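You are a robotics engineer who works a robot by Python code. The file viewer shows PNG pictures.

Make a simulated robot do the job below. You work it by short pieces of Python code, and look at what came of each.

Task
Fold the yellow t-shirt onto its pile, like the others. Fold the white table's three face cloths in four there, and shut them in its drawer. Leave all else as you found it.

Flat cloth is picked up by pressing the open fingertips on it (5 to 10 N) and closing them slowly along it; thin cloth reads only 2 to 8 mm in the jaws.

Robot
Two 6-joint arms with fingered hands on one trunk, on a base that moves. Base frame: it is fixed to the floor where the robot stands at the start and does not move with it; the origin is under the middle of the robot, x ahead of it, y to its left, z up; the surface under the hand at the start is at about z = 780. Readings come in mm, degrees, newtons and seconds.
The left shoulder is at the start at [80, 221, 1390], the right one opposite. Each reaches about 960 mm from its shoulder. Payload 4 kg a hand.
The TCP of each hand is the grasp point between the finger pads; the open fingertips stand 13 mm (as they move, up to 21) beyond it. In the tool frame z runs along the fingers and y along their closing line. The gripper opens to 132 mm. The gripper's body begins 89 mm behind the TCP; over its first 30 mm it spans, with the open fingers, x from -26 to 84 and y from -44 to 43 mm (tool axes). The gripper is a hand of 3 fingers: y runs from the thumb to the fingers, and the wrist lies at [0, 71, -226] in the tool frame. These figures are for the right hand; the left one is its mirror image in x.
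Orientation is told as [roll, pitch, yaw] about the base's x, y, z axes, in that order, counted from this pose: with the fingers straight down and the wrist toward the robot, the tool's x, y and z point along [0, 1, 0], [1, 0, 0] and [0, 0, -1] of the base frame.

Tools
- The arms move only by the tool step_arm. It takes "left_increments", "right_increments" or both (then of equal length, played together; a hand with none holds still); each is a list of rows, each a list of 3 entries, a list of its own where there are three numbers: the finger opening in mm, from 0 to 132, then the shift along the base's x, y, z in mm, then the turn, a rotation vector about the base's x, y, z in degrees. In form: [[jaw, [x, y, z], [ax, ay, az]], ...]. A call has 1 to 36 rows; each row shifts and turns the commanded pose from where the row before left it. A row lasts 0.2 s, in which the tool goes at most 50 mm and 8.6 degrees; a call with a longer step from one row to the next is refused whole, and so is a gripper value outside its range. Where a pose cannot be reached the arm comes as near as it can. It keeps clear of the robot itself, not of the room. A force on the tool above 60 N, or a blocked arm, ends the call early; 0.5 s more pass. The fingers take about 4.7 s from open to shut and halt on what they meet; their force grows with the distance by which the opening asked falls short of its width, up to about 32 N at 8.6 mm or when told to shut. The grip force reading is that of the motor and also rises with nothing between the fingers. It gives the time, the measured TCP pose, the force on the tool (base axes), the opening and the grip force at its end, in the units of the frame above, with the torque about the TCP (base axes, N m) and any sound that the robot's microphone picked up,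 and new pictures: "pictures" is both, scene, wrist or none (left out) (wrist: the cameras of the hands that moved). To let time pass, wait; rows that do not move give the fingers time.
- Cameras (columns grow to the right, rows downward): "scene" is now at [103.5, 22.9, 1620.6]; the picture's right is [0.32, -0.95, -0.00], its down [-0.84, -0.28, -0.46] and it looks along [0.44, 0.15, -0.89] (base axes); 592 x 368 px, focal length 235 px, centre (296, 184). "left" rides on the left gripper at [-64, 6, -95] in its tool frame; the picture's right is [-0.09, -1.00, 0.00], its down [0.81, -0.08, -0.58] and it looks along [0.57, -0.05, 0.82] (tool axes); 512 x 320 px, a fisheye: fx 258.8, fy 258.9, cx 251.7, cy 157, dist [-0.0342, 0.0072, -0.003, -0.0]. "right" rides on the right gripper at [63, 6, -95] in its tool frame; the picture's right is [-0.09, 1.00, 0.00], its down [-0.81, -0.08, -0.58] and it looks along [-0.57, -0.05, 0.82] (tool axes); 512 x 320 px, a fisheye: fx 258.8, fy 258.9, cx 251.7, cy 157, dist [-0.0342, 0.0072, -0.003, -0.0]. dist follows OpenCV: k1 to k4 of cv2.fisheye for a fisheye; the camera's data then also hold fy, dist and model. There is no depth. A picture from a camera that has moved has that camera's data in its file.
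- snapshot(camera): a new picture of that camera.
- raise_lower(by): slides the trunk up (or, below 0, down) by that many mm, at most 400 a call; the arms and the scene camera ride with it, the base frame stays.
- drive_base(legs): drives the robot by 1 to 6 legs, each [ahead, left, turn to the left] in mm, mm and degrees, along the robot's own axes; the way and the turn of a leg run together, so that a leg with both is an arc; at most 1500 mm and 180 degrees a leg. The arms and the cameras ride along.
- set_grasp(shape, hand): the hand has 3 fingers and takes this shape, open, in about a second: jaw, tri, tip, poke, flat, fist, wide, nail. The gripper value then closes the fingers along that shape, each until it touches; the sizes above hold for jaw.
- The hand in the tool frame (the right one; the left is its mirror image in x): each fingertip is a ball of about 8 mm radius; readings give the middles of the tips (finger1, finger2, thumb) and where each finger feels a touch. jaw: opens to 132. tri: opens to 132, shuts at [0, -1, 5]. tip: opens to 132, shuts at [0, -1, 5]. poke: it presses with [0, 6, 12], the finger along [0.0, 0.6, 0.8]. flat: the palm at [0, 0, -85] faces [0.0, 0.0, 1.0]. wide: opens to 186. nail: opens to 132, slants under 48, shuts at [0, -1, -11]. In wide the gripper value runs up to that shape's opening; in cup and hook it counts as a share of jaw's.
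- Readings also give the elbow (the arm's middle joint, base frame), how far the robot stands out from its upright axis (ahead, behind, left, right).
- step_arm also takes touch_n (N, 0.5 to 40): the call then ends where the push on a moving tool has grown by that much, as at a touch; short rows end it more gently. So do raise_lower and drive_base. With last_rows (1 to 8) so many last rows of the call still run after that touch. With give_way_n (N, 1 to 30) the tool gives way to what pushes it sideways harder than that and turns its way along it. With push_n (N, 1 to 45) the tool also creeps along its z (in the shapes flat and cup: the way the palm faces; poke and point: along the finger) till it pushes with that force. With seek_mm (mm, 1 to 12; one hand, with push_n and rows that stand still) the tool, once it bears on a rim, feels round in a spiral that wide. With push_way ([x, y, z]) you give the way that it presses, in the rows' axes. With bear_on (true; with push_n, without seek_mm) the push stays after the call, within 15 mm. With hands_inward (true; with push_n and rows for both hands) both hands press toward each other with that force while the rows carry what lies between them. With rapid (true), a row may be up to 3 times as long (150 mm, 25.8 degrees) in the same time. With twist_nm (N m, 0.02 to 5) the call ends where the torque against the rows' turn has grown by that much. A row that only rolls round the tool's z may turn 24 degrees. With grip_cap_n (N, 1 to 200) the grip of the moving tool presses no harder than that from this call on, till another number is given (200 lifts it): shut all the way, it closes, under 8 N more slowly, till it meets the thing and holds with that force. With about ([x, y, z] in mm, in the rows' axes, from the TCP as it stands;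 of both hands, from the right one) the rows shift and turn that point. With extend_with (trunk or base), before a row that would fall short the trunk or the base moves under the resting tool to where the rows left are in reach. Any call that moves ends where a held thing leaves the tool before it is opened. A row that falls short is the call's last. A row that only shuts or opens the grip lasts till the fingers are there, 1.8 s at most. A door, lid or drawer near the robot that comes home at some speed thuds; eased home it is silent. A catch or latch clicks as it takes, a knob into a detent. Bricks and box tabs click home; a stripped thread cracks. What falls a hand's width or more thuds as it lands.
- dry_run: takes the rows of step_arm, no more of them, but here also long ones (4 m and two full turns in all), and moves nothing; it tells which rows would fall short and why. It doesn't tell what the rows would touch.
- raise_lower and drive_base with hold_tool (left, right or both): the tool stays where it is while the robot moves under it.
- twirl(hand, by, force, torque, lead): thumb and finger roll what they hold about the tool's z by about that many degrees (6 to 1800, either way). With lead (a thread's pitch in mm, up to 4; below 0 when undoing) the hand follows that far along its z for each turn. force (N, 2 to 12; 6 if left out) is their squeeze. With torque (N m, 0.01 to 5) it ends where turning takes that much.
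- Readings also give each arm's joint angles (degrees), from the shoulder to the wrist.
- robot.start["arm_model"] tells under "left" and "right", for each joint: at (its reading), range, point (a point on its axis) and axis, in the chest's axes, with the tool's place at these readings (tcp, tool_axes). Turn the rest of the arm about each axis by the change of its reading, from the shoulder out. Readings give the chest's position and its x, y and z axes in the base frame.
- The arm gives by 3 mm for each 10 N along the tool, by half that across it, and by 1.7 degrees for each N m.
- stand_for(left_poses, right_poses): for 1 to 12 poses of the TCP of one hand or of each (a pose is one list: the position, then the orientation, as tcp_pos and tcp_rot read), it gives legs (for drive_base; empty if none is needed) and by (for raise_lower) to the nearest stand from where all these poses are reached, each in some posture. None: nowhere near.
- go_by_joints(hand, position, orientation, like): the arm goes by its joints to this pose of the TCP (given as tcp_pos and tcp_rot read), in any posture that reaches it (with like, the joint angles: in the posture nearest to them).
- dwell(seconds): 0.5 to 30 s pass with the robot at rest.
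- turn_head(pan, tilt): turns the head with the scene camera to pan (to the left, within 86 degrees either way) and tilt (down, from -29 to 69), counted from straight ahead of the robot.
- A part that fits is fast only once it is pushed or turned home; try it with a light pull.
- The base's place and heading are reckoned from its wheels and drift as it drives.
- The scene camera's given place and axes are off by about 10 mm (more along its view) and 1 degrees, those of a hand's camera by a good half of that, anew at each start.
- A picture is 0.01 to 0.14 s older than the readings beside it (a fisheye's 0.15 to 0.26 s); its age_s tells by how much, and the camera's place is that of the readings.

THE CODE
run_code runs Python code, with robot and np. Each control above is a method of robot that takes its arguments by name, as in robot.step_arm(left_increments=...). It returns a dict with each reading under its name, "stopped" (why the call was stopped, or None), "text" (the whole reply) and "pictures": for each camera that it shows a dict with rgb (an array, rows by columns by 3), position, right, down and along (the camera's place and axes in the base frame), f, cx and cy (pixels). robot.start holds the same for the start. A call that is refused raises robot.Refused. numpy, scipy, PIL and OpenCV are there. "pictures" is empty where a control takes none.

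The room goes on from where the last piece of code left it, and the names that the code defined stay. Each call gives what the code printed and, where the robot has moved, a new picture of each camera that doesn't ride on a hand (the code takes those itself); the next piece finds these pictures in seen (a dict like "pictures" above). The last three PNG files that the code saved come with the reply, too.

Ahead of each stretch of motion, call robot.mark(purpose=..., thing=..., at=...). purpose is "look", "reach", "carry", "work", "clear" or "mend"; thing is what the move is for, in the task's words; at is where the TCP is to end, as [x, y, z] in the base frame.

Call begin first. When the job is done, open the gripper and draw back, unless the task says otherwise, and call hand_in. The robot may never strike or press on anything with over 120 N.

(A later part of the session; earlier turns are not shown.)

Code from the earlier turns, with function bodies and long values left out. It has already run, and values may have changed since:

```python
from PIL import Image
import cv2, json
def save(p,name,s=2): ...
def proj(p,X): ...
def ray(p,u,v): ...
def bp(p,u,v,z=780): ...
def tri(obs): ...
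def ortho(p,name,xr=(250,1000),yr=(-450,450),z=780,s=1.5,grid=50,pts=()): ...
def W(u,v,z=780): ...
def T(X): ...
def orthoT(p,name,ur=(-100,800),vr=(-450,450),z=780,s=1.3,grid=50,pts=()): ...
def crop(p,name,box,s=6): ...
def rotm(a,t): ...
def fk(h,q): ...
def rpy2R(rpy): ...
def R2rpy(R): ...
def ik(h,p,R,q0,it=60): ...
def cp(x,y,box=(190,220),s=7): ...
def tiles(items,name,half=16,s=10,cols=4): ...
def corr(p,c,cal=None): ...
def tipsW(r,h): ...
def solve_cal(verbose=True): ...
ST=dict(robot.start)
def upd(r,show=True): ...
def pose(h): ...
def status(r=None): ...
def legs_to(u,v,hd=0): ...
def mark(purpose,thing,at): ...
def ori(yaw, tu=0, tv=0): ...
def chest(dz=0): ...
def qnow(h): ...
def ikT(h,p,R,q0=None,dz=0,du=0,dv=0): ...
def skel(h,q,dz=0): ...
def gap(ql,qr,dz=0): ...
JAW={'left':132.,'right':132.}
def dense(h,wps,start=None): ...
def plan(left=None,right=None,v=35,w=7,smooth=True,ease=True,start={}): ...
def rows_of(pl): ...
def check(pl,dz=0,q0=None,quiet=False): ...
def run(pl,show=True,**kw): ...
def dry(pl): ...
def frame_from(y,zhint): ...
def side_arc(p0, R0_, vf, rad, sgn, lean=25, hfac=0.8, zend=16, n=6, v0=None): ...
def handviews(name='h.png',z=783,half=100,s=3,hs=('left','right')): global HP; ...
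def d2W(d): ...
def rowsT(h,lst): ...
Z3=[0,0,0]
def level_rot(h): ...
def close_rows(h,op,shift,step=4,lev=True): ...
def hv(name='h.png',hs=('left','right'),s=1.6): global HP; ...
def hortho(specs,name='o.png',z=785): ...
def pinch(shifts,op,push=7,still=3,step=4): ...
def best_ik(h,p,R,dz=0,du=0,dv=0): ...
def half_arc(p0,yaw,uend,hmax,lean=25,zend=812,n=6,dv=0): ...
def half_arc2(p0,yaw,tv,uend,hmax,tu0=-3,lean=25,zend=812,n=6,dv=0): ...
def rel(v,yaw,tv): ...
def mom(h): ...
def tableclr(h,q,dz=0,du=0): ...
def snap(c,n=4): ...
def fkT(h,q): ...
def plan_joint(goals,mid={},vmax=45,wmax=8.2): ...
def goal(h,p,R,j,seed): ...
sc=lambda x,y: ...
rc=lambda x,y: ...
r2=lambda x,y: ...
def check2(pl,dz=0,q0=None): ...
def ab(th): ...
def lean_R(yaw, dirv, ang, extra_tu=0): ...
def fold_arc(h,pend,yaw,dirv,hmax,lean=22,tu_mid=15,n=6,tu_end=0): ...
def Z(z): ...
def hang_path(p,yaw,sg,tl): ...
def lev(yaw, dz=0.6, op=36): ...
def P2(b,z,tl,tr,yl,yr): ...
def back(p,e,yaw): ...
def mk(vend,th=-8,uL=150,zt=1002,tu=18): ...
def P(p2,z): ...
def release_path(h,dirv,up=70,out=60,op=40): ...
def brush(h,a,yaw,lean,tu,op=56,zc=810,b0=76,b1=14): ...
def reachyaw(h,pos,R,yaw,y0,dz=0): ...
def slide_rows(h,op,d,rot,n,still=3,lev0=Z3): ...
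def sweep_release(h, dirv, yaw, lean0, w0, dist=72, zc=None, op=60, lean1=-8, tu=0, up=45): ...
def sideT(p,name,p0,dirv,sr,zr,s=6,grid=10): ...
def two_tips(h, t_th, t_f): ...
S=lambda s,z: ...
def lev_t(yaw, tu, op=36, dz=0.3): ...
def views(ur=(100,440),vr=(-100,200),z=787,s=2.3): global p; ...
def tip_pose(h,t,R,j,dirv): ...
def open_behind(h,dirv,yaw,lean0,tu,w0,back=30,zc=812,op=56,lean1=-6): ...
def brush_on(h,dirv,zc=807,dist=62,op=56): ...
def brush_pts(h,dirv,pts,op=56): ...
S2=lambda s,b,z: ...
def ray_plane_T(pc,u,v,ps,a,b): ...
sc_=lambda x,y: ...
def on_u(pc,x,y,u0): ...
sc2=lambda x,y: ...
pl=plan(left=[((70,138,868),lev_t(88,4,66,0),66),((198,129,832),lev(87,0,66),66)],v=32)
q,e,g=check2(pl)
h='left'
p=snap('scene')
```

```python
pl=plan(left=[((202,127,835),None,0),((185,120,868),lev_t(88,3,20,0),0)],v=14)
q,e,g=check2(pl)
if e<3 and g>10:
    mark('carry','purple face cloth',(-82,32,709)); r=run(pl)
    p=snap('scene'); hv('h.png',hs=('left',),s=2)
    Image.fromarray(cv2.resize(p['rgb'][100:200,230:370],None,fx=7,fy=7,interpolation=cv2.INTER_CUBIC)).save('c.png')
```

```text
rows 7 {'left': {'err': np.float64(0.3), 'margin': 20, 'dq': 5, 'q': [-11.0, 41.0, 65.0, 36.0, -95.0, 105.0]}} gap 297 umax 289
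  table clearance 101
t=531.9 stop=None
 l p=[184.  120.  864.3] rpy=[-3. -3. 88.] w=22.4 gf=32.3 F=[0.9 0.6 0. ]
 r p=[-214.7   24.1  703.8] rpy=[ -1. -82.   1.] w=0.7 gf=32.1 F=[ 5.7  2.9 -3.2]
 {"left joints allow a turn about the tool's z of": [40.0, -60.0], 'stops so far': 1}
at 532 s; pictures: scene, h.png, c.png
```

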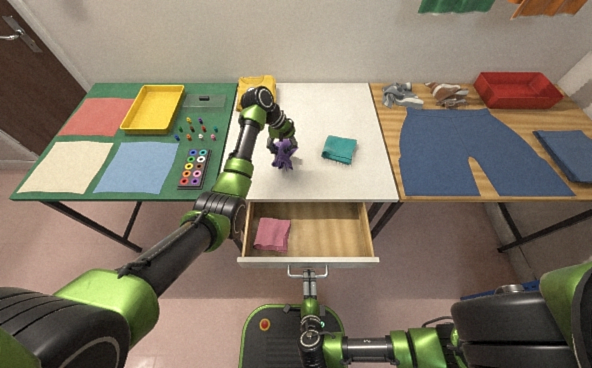

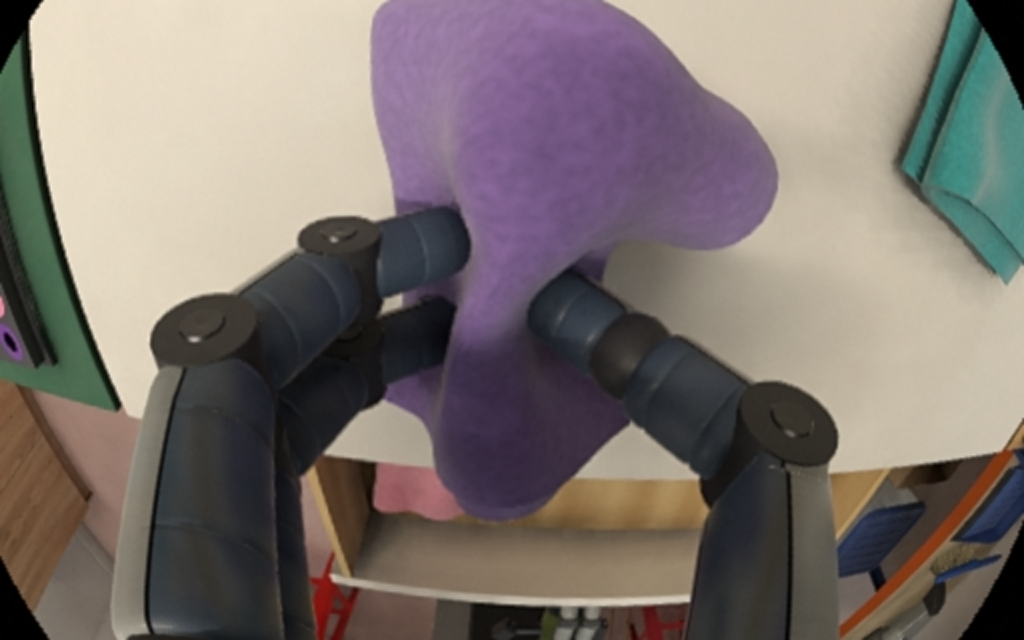

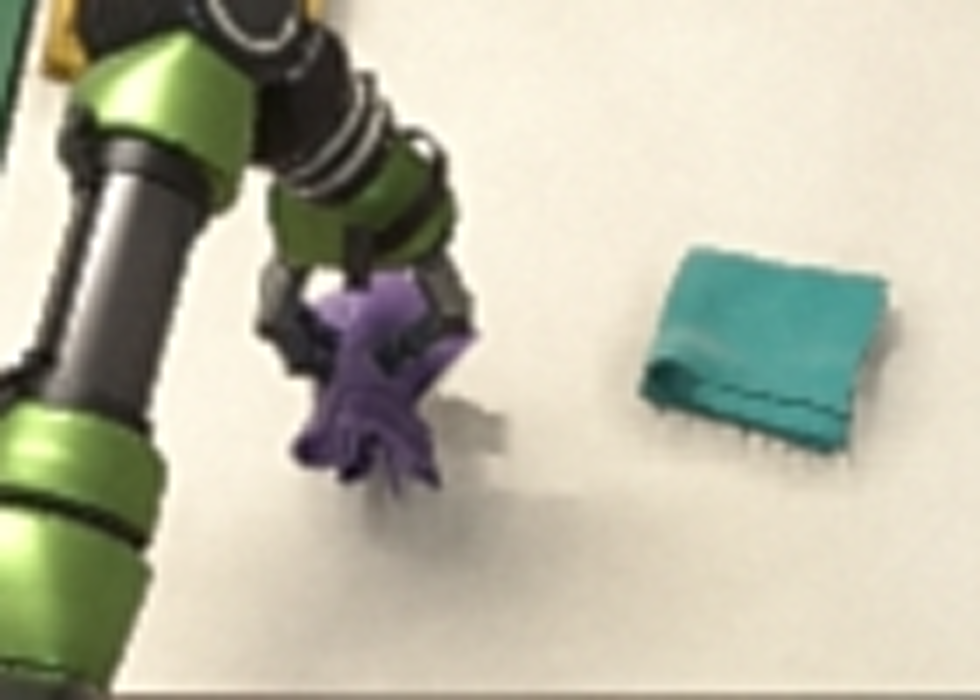

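```python
pl=plan(left=[((40,65,868),lev_t(88,5,20,0),0),((-70,30,850),lev_t(88,6,20,0),0),((-84,26,790),lev_t(87,2,20,0),0),((-84,26,738),lev(87,0,66),0)],v=26)
q,e,g=check(pl)
if e<3 and g>10:
    r=run(pl)
    p=snap('scene'); orthoT(p,'o2.png',ur=(-220,60),vr=(-220,300),z=700,s=2.2,grid=50); handviews('h.png',z=700,half=110,s=3.4,hs=('left',))
```

```text
rows 17 {'left': {'err': np.float64(0.2), 'margin': 15, 'dq': 6, 'q': [-31.0, 4.0, 100.0, 34.0, -84.0, 120.0]}} gap 74 umax 258
t=535.7 stop=None
 l p=[-84.4  26.5 738.1] rpy=[ 0. -1. 87.] w=22.4 gf=31.7 F=[1.1 0.7 0.1]
 r p=[-214.8   24.1  703.7] rpy=[ -1. -82.   1.] w=0.7 gf=32.2 F=[ 6.3  2.7 -2.9]
 {"left joints allow a turn about the tool's z of": [50.0, -40.0], 'stops so far': 1}
at 536 s; pictures: scene, o2.png, h.png
```

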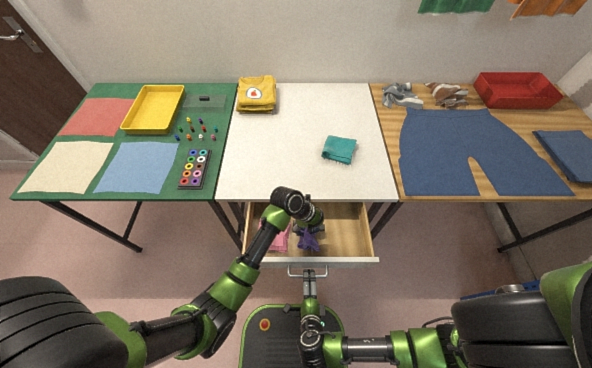

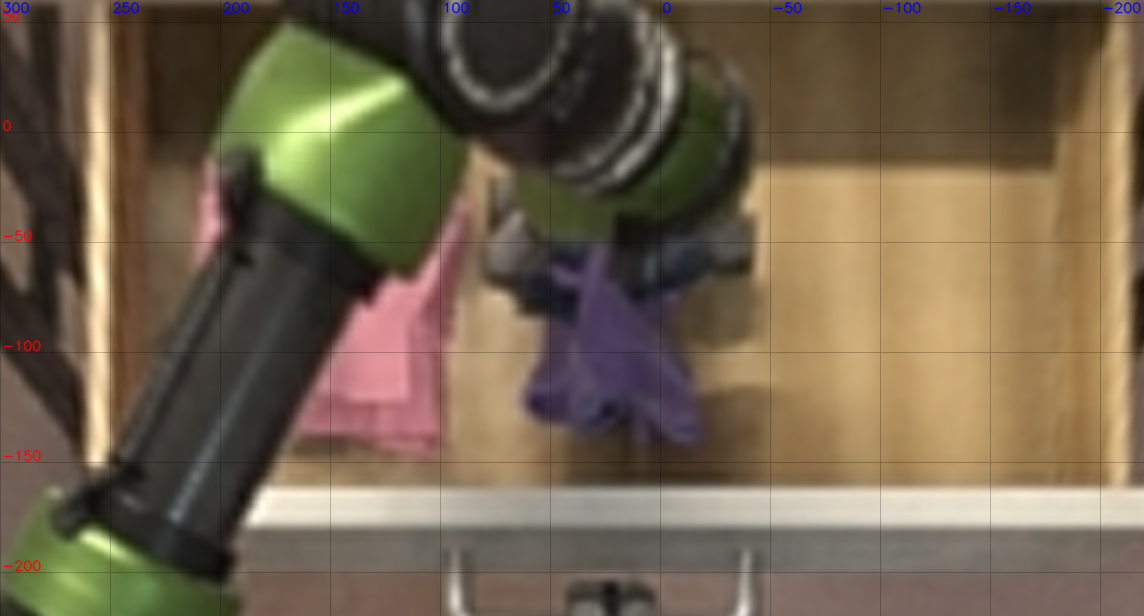

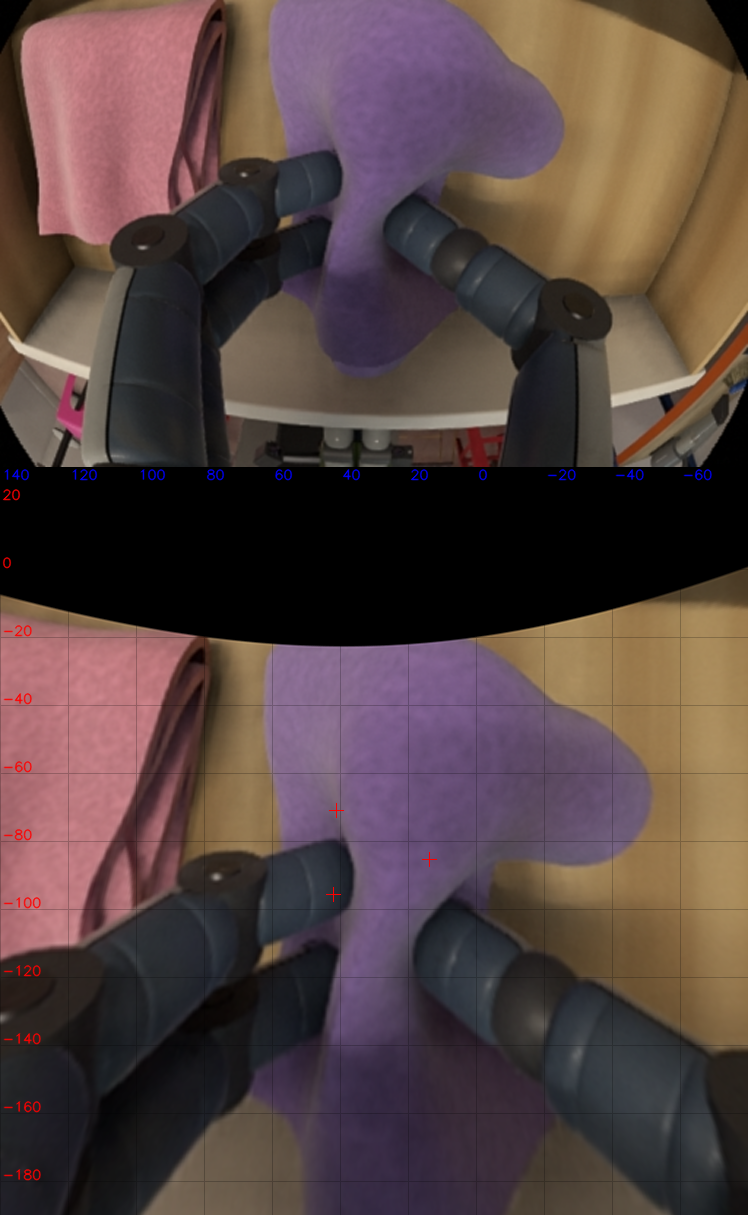

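```python
h='left'
r=upd(robot.step_arm(left_increments=rowsT(h,[(0,(0.5,1,-5),Z3),(0,(0.5,1,-5),Z3),(0,(0.5,1,-5),Z3),(0,(0,0,-5),Z3),(0,(0,0,-4),Z3),(0,(0,0,-3),Z3),(0,(0,0,-3),Z3),(0,(0,0,-2),Z3),(0,(0,0,-2),Z3),(0,(0,0,-2),Z3)]),touch_n=3.5))
p=snap('scene'); hv('h.png',hs=('left',),s=2)
Image.fromarray(cv2.resize(p['rgb'][190:280,240:380],None,fx=7,fy=7,interpolation=cv2.INTER_CUBIC)).save('c.png')
```

```text
t=538.7 stop=stopped in row 10 (left hand): the force on the tool changed by as much as was asked; the commanded pose now lies on the row's line, as far along as the tool got
 l p=[-82.2  29.3 705.3] rpy=[-0. -1. 87.] w=22.4 gf=32.5 F=[1.4 0.  2.5]
 r p=[-214.2   24.1  703.4] rpy=[ -0. -82.   0.] w=0.7 gf=31.9 F=[ 3.4  2.7 -2.8]
 {"left joints allow a turn about the tool's z of": [60.0, -40.0], 'stops so far': 1, 'stopped in row 10 (left hand)': "the force on the tool changed by as much as was asked; the commanded pose now lies on the row's line, as far along as the tool got"}
at 539 s; pictures: scene, h.png, c.png
```

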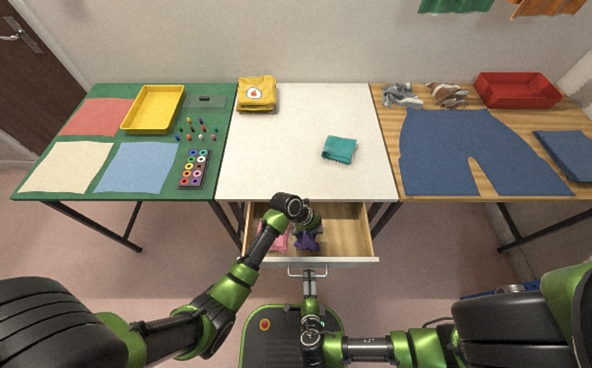

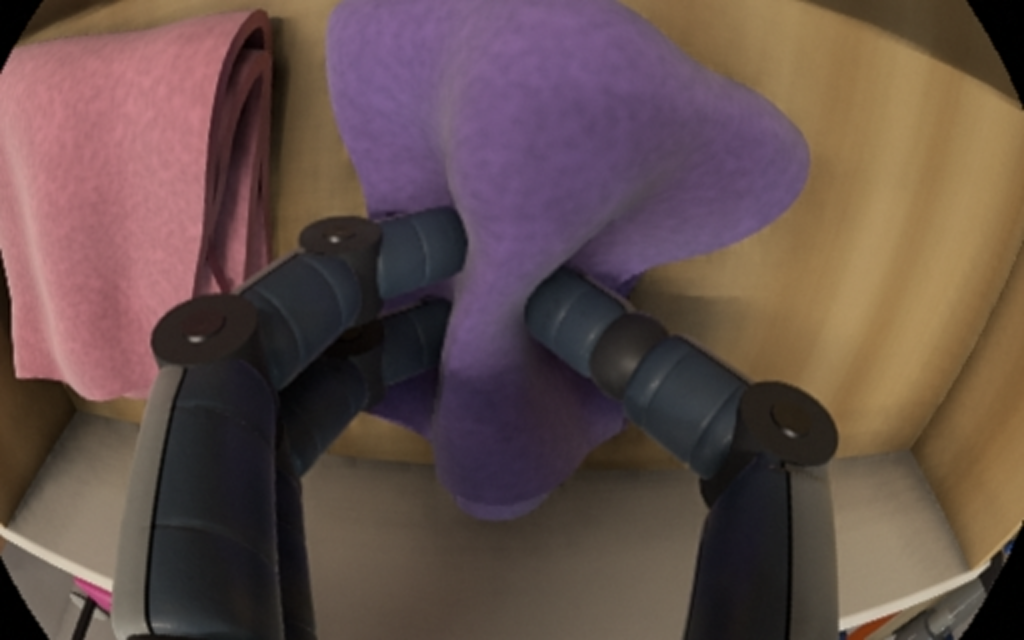

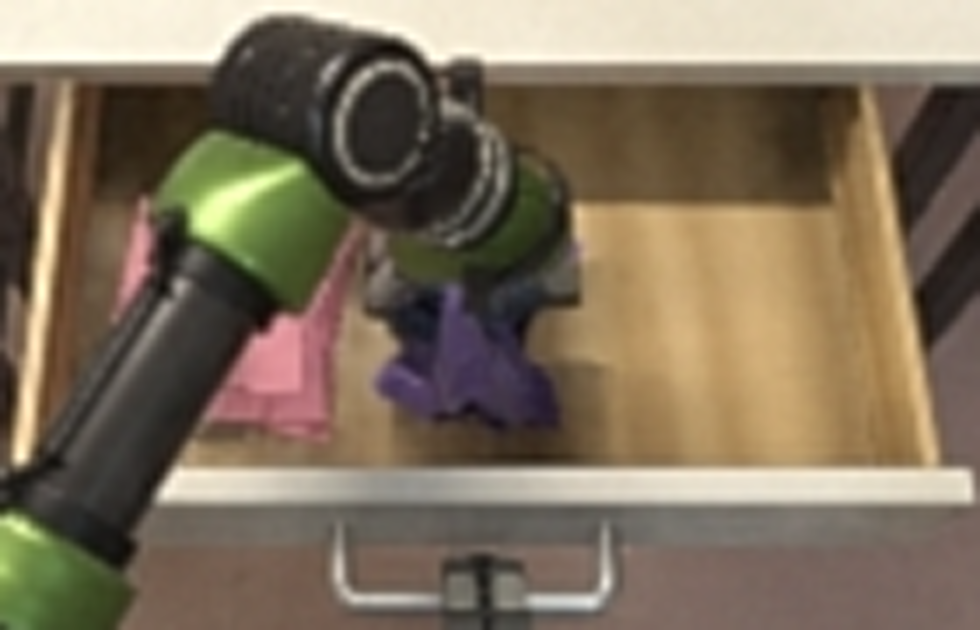

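```python
mark('work','purple face cloth',(-82,29,701))
js=[20,24,28,33,38,43,48,53,58,63,68,73,78,83,87,87,87]
r=upd(robot.step_arm(left_increments=rowsT(h,[(j,Z3,Z3) for j in js]),push_n=4)); JAW[h]=87
p=snap('scene'); hv('h.png',hs=('left',),s=2)
Image.fromarray(cv2.resize(p['rgb'][190:280,240:380],None,fx=7,fy=7,interpolation=cv2.INTER_CUBIC)).save('c.png')
```

```text
t=544.8 stop=None
 l p=[-82.5  28.6 701.7] rpy=[-0. -1. 87.] w=73.1 gf=6.2 F=[ 1.4 -0.4  2.8]
 r p=[-214.2   24.   703.4] rpy=[ -0. -82.   0.] w=0.7 gf=31.8 F=[ 3.3  2.9 -2.8]
 {'left_mean force': [1.4, 0.14, 2.43], 'right_mean force': [4.12, 1.51, -3.01], "left joints allow a turn about the tool's z of": [60.0, -40.0], 'stops so far': 1}
at 545 s; pictures: scene, h.png, c.png
```

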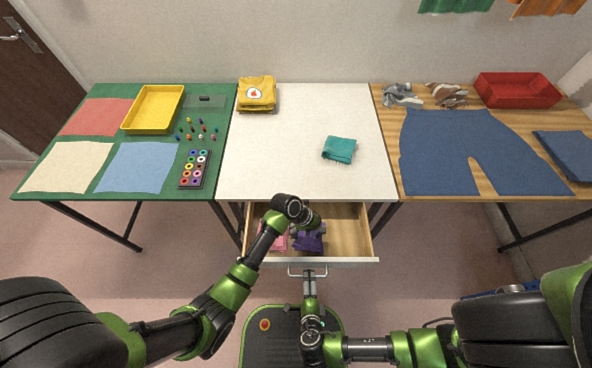

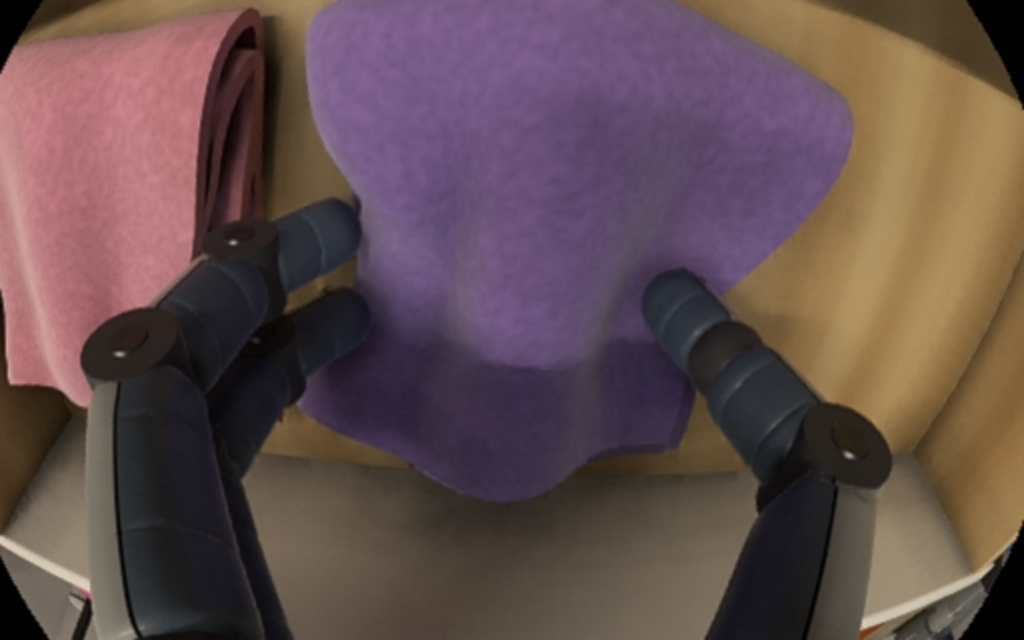

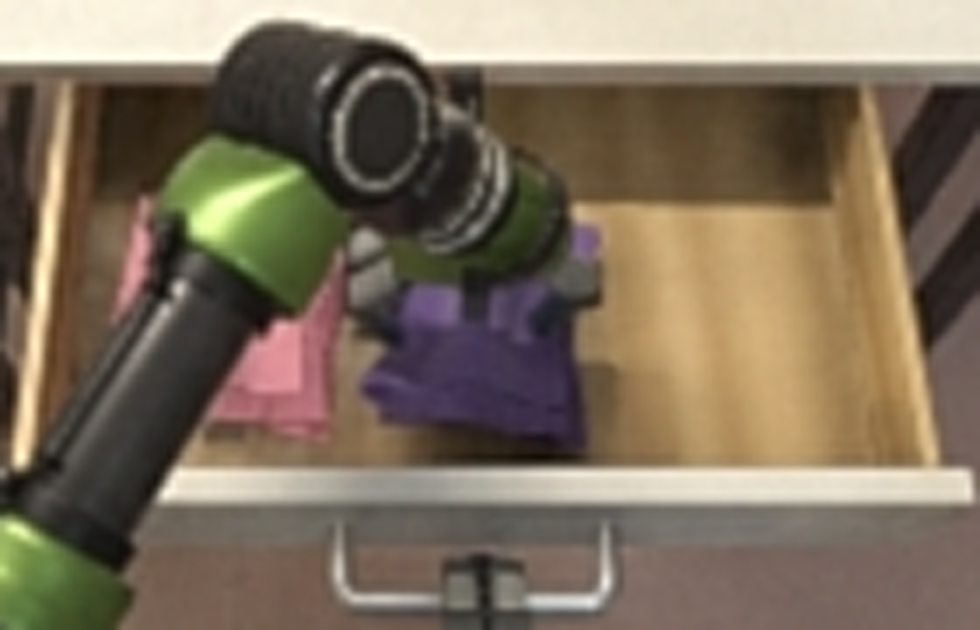

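```python
print([T(x).round(1) for x in tipsW(ST,'left')]); print({k:v for k,v in ST.items() if 'left' in k and ('touch' in k or 'finger' in k or 'thumb' in k)})
print(ST['text'][:1500])
p=snap('scene',8); orthoT(p,'o2.png',ur=(-200,20),vr=(-120,160),z=695,s=4,grid=20); handviews('h.png',z=695,half=110,s=3.4,hs=('left',))
```

```text
[array([-68.5,  72.1, 697.1]), array([-92.4,  72.1, 696.7]), array([-84.4, -18.2, 697.5])]
{'left_fingertips': [[-11.8, 44.1, 5.2], [12.1, 42.9, 5.5], [-0.5, -46.9, 3.6]]}
time_s: 0.0
left_tcp_pos: [727.7, 220.6, 879.3]
left_tcp_rot: [0.0, -28.5, 0.0]
left_ft_force: [0.0, 0.0, 0.0]
left_moment: [0.0, 0.0, 0.0]
left_grip_width: 131.9
left_grip_force: 0.1
left_shape: jaw
left_fingertips: [[-12.0, 74.0, 5.5], [11.2, 74.2, 5.5], [0.3, -74.4, 3.6]]
left_joint angles: [0.0, 36.6, 0.0, 60.1, 0.0, -108.0, 0.1]
left_elbow: [334.0, 221.0, 1112.0]
right_tcp_pos: [675.0, -200.8, 877.0]
right_tcp_rot: [-0.1, 0.0, -0.2]
right_ft_force: [0.0, 0.0, 0.0]
right_moment: [0.0, 0.0, 0.0]
right_grip_width: 131.9
right_grip_force: 0.1
right_shape: jaw
right_fingertips: [[12.5, 74.0, 4.7], [-12.1, 73.9, 4.4], [-0.4, -75.1, 3.6]]
right_joint angles: [-1.7, 58.6, 0.0, 17.1, 1.3, -115.4, 2.2]
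right_elbow: [420.0, -211.0, 1227.1]
trunk travel left (down, up): [-643.0, 197.0]
robot x, y, heading: [0.2, -0.0, -0.2]
stands out: [810.0, 290.0, 290.0, 300.0]
chest position: [5.5, 0.1, 1390.3]
chest axes: [[1.0, 0.0, -0.0039], [0.0, 1.0, -0.0001], [0.0039, 0.0001, 1.0]]
head pan, tilt: [18.7, 62.4]
at 545 s; pictures: o2.png, h.png
```

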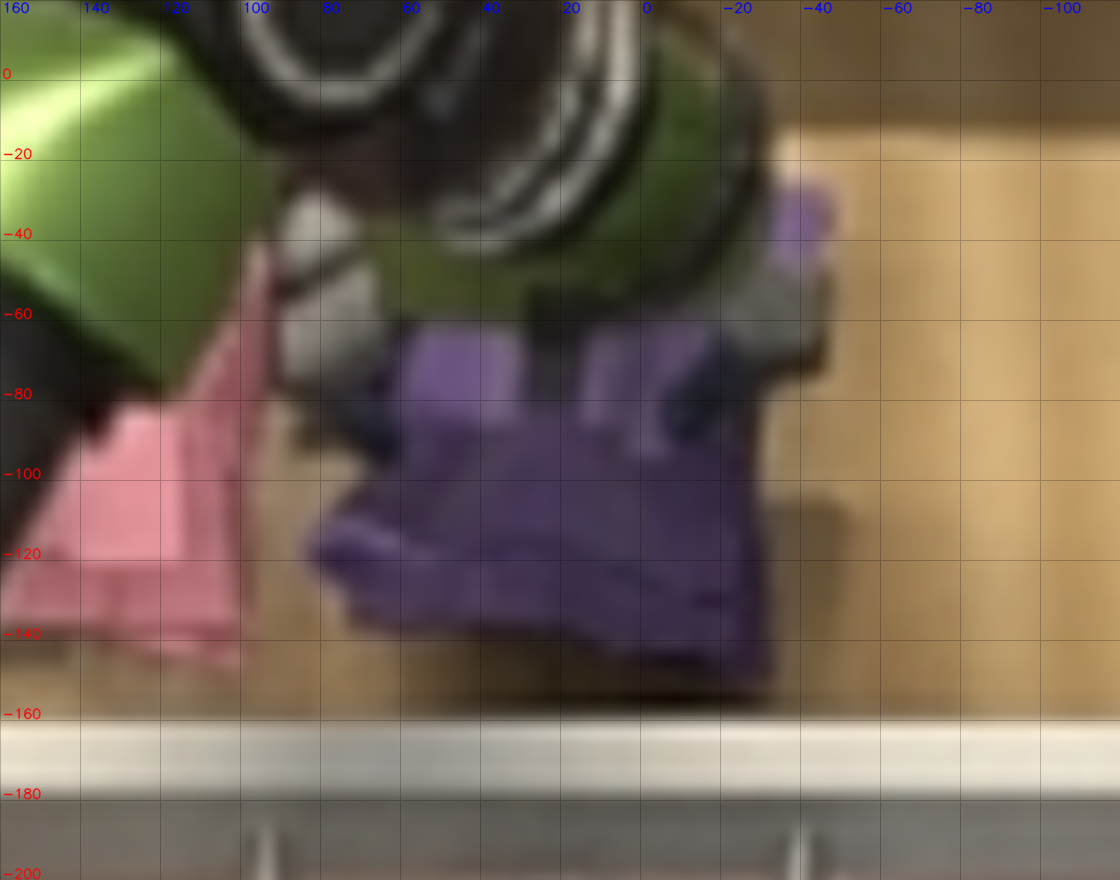

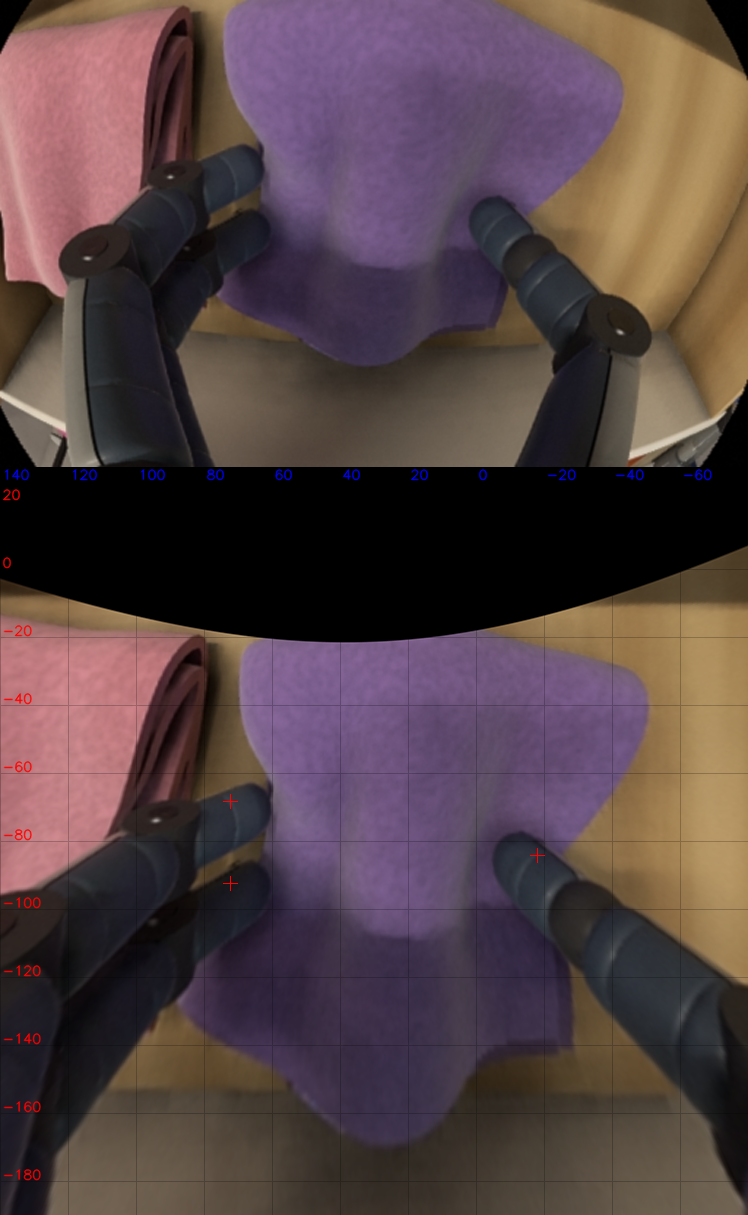

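```python
mark('clear','purple face cloth',(-82,26,745))
r=upd(robot.step_arm(left_increments=rowsT(h,[(76,(0,0,5),Z3),(76,(0,0,12),Z3),(72,(0,-1,16),Z3),(66,(0,-1,10),Z3)]))); JAW[h]=66
p=snap('scene',8); orthoT(p,'o2.png',ur=(-200,20),vr=(-120,160),z=695,s=4,grid=20); handviews('h.png',z=700,half=110,s=3.4,hs=('left',))
```

```text
t=546.5 stop=None
 l p=[-82.7  27.3 743.9] rpy=[ 0. -1. 87.] w=65.8 gf=0.0 F=[1.7 0.5 0. ]
 r p=[-214.2   24.   703.4] rpy=[ -1. -82.   0.] w=0.7 gf=32.1 F=[ 3.4  2.7 -3.4]
 {"left joints allow a turn about the tool's z of": [50.0, -40.0], 'stops so far': 1}
at 547 s; pictures: scene, o2.png, h.png
```

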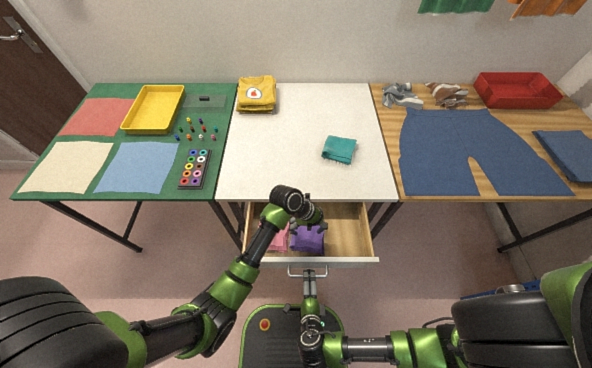

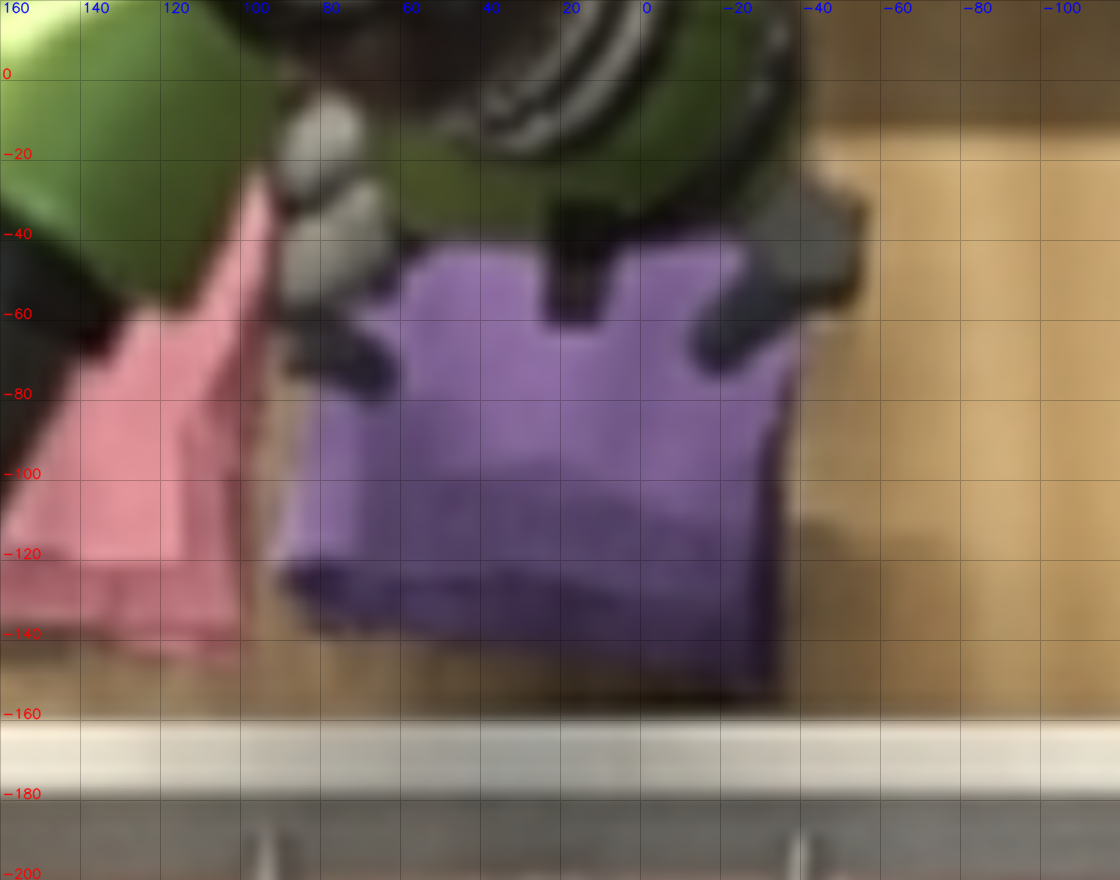

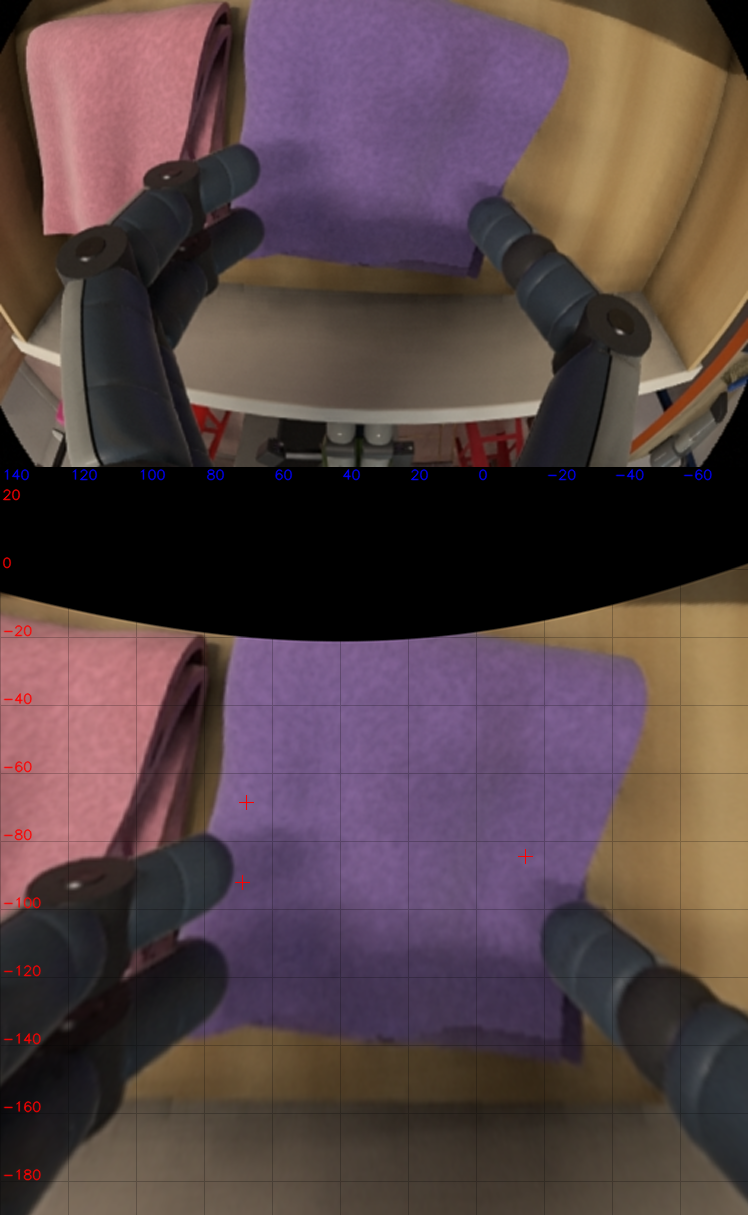

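```python
pr,Rr=pose('right'); pl0,Rl0=pose('left'); print(pr,Rr.round(2))
Lw=[((-84,27,775),None,66),((-84,35,830),lev_t(87,5,66,0),66),((-90,110,880),lev_t(80,10,66,0),66),((-110,220,900),ori(65,18),66),((-125,290,905),ori(52,22),66),((-130,320,905),ori(48,24),66),((-130,320,905),ori(48,24),66)]
Rw=[(pr-Rr[:,2]*4,None,28),(pr-Rr[:,2]*40+[0,0,2],None,30),((-250,15,775),ori(-8,68),34),((-200,-20,850),ori(-35,45),44),((-60,-70,885),ori(-75,22),56),((130,-100,875),lev_t(-102,6,66,0),66),((246,-110,835),lev(-108,0,66),66)]
JAW['right']=0
pl=plan(left=Lw,right=Rw,v=32,w=7)
q,e,g=check(pl); dry(pl)
for i in range(0,len(pl['right'][0]),2): print(i,pl['right'][0][i].round(),round(pl['right'][2][i]),pl['left'][0][i].round())
```

```text
[-214.17680693   23.9798952   703.4       ] [[ 0.    0.14  0.99]
 [ 1.    0.   -0.  ]
 [-0.    0.99 -0.14]]
rows 33 {'left': {'err': np.float64(157.6), 'margin': 0, 'dq': 6, 'q': [21.0, -6.0, 145.0, 47.0, -115.0, 59.0]}, 'right': {'err': np.float64(0.2), 'margin': 0, 'dq': 13, 'q': [3.0, 50.0, 42.0, 38.0, -82.0, 103.0]}} gap 74 umax 329
left hand would fall short: row 13, 14, 15, 16, 17, 18, 19, 20, 21, 22, 24, 26 (row 13: joint 5 at its end (1 is at the shoulder); short by 5.0 mm and 1.0 degrees; the last pose is in reach with the trunk moved by 150.0 mm; with extend_with the robot looks for a place from which the rows are in reach)
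right hand would fall short: row 16 (row 16: joint 3 at its end (1 is at the shoulder); short by 9.0 mm and 3.0 degrees; another posture of the arm reaches the last pose; with extend_with the robot looks for a place from which the rows are in reach)
left fingertips at the last pose, as now bent (
0 [-214.   24.  703.] 0 [-83.  27. 744.]
2 [-214.   24.  703.] 6 [-83.  27. 746.]
4 [-216.   24.  704.] 18 [-84.  27. 758.]
6 [-222.   24.  704.] 28 [-84.  27. 782.]
8 [-254.   23.  719.] 31 [-84.  44. 843.]
10 [-251.   16.  769.] 34 [-89. 103. 878.]
12 [-240.    5.  805.] 37 [-96. 151. 890.]
14 [-218.   -9.  835.] 41 [-105.  196.  897.]
16 [-192.  -24.  855.] 45 [-112.  228.  901.]
18 [-156.  -40.  869.] 49 [-117.  253.  903.]
20 [-111.  -56.  880.] 52 [-122.  274.  904.]
22 [-62. -70. 885.] 56 [-125.  290.  905.]
24 [ -5. -81. 884.] 59 [-127.  303.  905.]
26 [ 60. -91. 881.] 62 [-129.  315.  905.]
28 [124. -99. 876.] 66 [-130.  320.  905.]
30 [ 184. -105.  862.] 66 [-130.  320.  905.]
32 [ 236. -109.  840.] 66 [-130.  320.  905.]
at 547 s; pictures: scene
```

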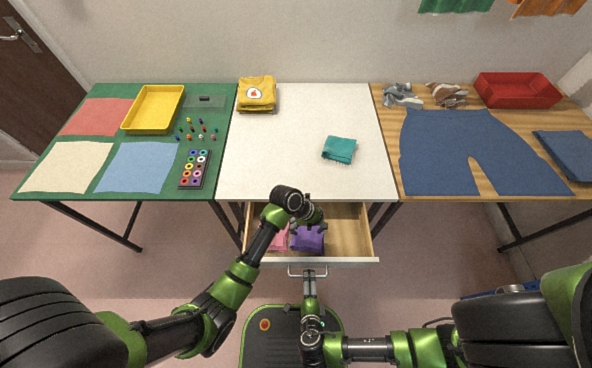

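```python
ql=np.array([-14.,3,122,38,-106,117])
for pos in [(-90,250,860),(-60,280,870),(-100,330,860),(-40,300,880),(-120,380,850),(-60,200,880)]:
    for o in [(85,15,0),(85,25,0),(70,25,0),(50,35,0),(30,45,0),(85,15,-15),(60,35,-15)]:
        qq,e,mg=ikT('left',np.array(pos,float),ori(*o),ql,0)
        if e<2 and mg>8: print(pos,o,round(mg),qq.round())
print()
qr=qnow('right')
for pos,o in [((-254,24,709),(0,82)),((-250,15,775),(-8,68)),((-240,15,775),(-8,60)),((-200,-20,850),(-35,45)),((-180,-10,830),(-35,40)),((-170,0,825),(-30,40)),((-150,-10,835),(-40,35)),((-60,-70,885),(-75,22)),((-40,-50,860),(-70,18))]:
    qq,e,mg=ikT('right',np.array(pos,float),ori(*o),qr,0); print(pos,o,round(e,1),round(mg),qq.round())
```

```text
(-90, 250, 860) (85, 25, 0) 11 [   5.  -16.  136.   42. -100.   87.]
(-60, 280, 870) (85, 25, 0) 9 [  10.   -9.  133.   45. -106.   85.]
(-60, 200, 880) (85, 25, 0) 13 [ -6.  -9. 134.  38. -98.  97.]
(-60, 200, 880) (85, 15, -15) 10 [   5.   -4.  127.   59. -105.  100.]
(-60, 200, 880) (60, 35, -15) 10 [   4.  -12.  132.   52. -105.   64.]

(-254, 24, 709) (0, 82) 0.0 4 [-103.  -29.  101.  -41.  -86.  111.]
(-250, 15, 775) (-8, 68) 0.0 15 [-92. -37. 125. -28. -84.  98.]
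(-240, 15, 775) (-8, 60) 0.2 18 [-79. -37. 129. -19. -83.  85.]
(-200, -20, 850) (-35, 45) 0.0 0 [-36. -38. 147.  12. -88.  64.]
(-180, -10, 830) (-35, 40) 0.0 5 [-32. -31. 142.  16. -95.  62.]
(-170, 0, 825) (-30, 40) 0.0 8 [-33. -27. 139.  14. -98.  60.]
(-150, -10, 835) (-40, 35) 0.0 8 [ -24.  -23.  139.   22. -103.   63.]
(-60, -70, 885) (-75, 22) 0.3 3 [  -1.   -4.  133.   42. -112.   90.]
(-40, -50, 860) (-70, 18) 0.3 2 [  -4.    0.  124.   41. -113.   88.]
at 547 s; pictures: none, as the robot has not moved
```

```python
Lw=[((-83,27,770),None,66),((-84,33,815),lev_t(87,4,66,0),66),((-80,80,858),ori(86,13),66),((-78,150,868),ori(85,22),66),((-78,220,868),ori(85,27),66),((-78,255,866),ori(85,28),66),((-78,260,865),ori(85,28),66)]
Rw=[(pr,None,29),(pr-Rr[:,2]*38+[0,0,1],None,30),((-244,18,772),ori(-8,64),34),((-180,0,820),ori(-28,44),42),((-55,-45,850),ori(-72,29),54),((130,-95,866),lev_t(-102,9,66,0),66),((246,-110,835),lev(-108,0,66),66)]
pl=plan(left=Lw,right=Rw,v=32,w=7)
q,e,g=check(pl); dry(pl)
for i in range(0,len(pl['right'][0]),1): print(i,pl['right'][0][i].round(),round(pl['right'][2][i]),pl['left'][0][i].round())
```

```text
rows 32 {'left': {'err': np.float64(0.3), 'margin': 11, 'dq': 6, 'q': [7.0, -15.0, 136.0, 43.0, -99.0, 84.0]}, 'right': {'err': np.float64(0.1), 'margin': 6, 'dq': 13, 'q': [3.0, 50.0, 42.0, 38.0, -82.0, 103.0]}} gap 74 umax 329
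every row is in reach
left fingertips at the last pose, as now bent (base frame): [[393.0, 433.0, 867.0], [373.0, 441.0, 856.0], [350.0, 361.0, 859.0]]
right fingertips at the last pose, as now bent (base frame): [[564.0, -60.0, 834.0], [545.0, -46.0, 834.0], [555.0, -52.0, 835.0]]
0 [-214.   24.  703.] 0 [-83.  27. 744.]
1 [-214.   24.  703.] 2 [-83.  27. 744.]
2 [-214.   24.  703.] 6 [-83.  27. 745.]
3 [-214.   24.  703.] 12 [-83.  27. 749.]
4 [-214.   24.  703.] 18 [-83.  27. 754.]
5 [-214.   24.  703.] 24 [-83.  27. 762.]
6 [-215.   24.  703.] 29 [-83.  27. 772.]
7 [-247.   24.  708.] 30 [-84.  31. 806.]
8 [-251.   24.  720.] 31 [-83.  40. 829.]
9 [-249.   21.  745.] 32 [-82.  58. 847.]
10 [-245.   18.  769.] 34 [-80.  77. 857.]
11 [-237.   15.  785.] 36 [-79.  95. 861.]
12 [-222.   11.  798.] 38 [-79. 113. 865.]
13 [-204.    7.  809.] 40 [-78. 131. 867.]
14 [-185.    1.  818.] 41 [-78. 146. 868.]
15 [-168.   -4.  825.] 43 [-78. 159. 868.]
16 [-151.  -10.  830.] 45 [-78. 171. 868.]
17 [-135.  -16.  835.] 47 [-78. 183. 868.]
18 [-117.  -23.  839.] 49 [-78. 193. 868.]
19 [-98. -30. 843.] 50 [-78. 203. 868.]
20 [-78. -37. 846.] 52 [-78. 212. 868.]
21 [-57. -45. 850.] 54 [-78. 220. 868.]
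22 [-32. -52. 853.] 56 [-78. 227. 868.]
23 [ -3. -61. 857.] 58 [-78. 234. 868.]
24 [ 27. -70. 860.] 60 [-78. 241. 867.]
25 [ 60. -79. 863.] 62 [-78. 247. 867.]
26 [ 92. -87. 865.] 64 [-78. 251. 866.]
27 [123. -94. 866.] 66 [-78. 255. 866.]
28 [153. -99. 864.] 66 [-78. 257. 866.]
29 [ 183. -103.  858.] 66 [-78. 258. 866.]
30 [ 213. -107.  848.] 66 [-78. 259. 865.]
31 [ 236. -109.  839.] 66 [-78. 260. 865.]
32 [ 246. -110.  835.] 66 [-78. 260. 865.]
at 547 s; pictures: scene
```

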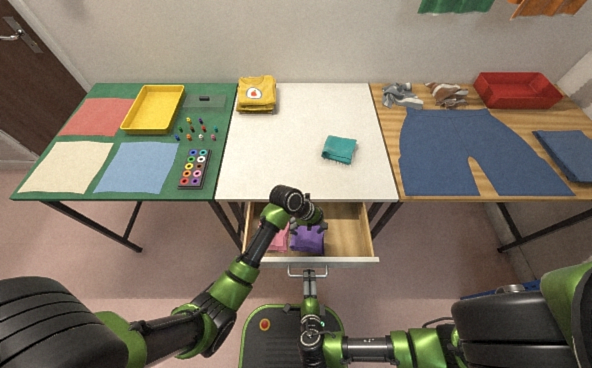

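```python
mark('clear','drawer handle',(-252,24,710))
r=upd(robot.step_arm(right_increments=rowsT('right',[(30,Z3,Z3)]))); JAW['right']=30
pr,Rr=pose('right')
Lw=[((-83,30,795),lev_t(87,2,66,0),66),((-80,70,855),ori(86,12),66),((-78,145,868),ori(85,22),66),((-78,220,868),ori(85,27),66),((-78,255,866),ori(85,28),66),((-78,260,865),ori(85,28),66)]
Rw=[(pr-Rr[:,2]*38+[0,0,1],None,30),((-244,18,772),ori(-8,64),34),((-180,0,820),ori(-28,44),42),((-55,-45,850),ori(-72,29),54),((130,-95,866),lev_t(-102,9,66,0),66),((246,-110,835),lev(-108,0,66),66)]
pl=plan(left=Lw,right=Rw,v=32,w=7)
q,e,g=check(pl)
print(pl['right'][0][:6].round())
if e<3 and g>10 and ST['right_grip_width']>26:
    mark('reach','teal face cloth',(246,-110,835)); r=run(pl)
    p=snap('scene',6); orthoT(p,'o2.png',ur=(-220,60),vr=(-220,300),z=700,s=2.2,grid=50)
    handviews('h.png',z=800,half=110,s=3.4,hs=('right',))
```

```text
t=547.7 stop=None
 l p=[-82.7  27.2 743.8] rpy=[ 0. -1. 87.] w=65.8 gf=0.1 F=[ 1.5  0.6 -0.3]
 r p=[-215.1   24.2  703.8] rpy=[ -0. -82.   0.] w=30.1 gf=0.0 F=[ 1.   2.6 -3. ]
 {'left_mean force': [1.63, 0.09, -0.2], 'right_mean force': [2.08, 1.73, -4.21], "right joints allow a turn about the tool's z of": [50.0, -60.0], 'stops so far': 1}
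rows 27 {'left': {'err': np.float64(0.3), 'margin': 11, 'dq': 6, 'q': [7.0, -15.0, 136.0, 43.0, -99.0, 84.0]}, 'right': {'err': np.float64(0.3), 'margin': 6, 'dq': 13, 'q': [3.0, 50.0, 42.0, 38.0, -82.0, 103.0]}} gap 79 umax 329
[[-215.   24.  704.]
 [-227.   24.  704.]
 [-247.   24.  707.]
 [-252.   24.  716.]
 [-250.   22.  740.]
 [-246.   19.  766.]]
t=553.6 stop=None
 l p=[-77.7 260.5 864.8] rpy=[-28.  -2.  86.] w=65.8 gf=0.0 F=[ 0.8 -0.2  0.5]
 r p=[ 246.6 -109.9  834. ] rpy=[  -0.   -1. -108.] w=64.8 gf=0.0 F=[ 0.1 -0.1 -0.3]
 {"left joints allow a turn about the tool's z of": [20.0, -80.0], "right joints allow a turn about the tool's z of": [60.0, -20.0], 'stops so far': 1}
at 554 s; pictures: scene, o2.png, h.png
```

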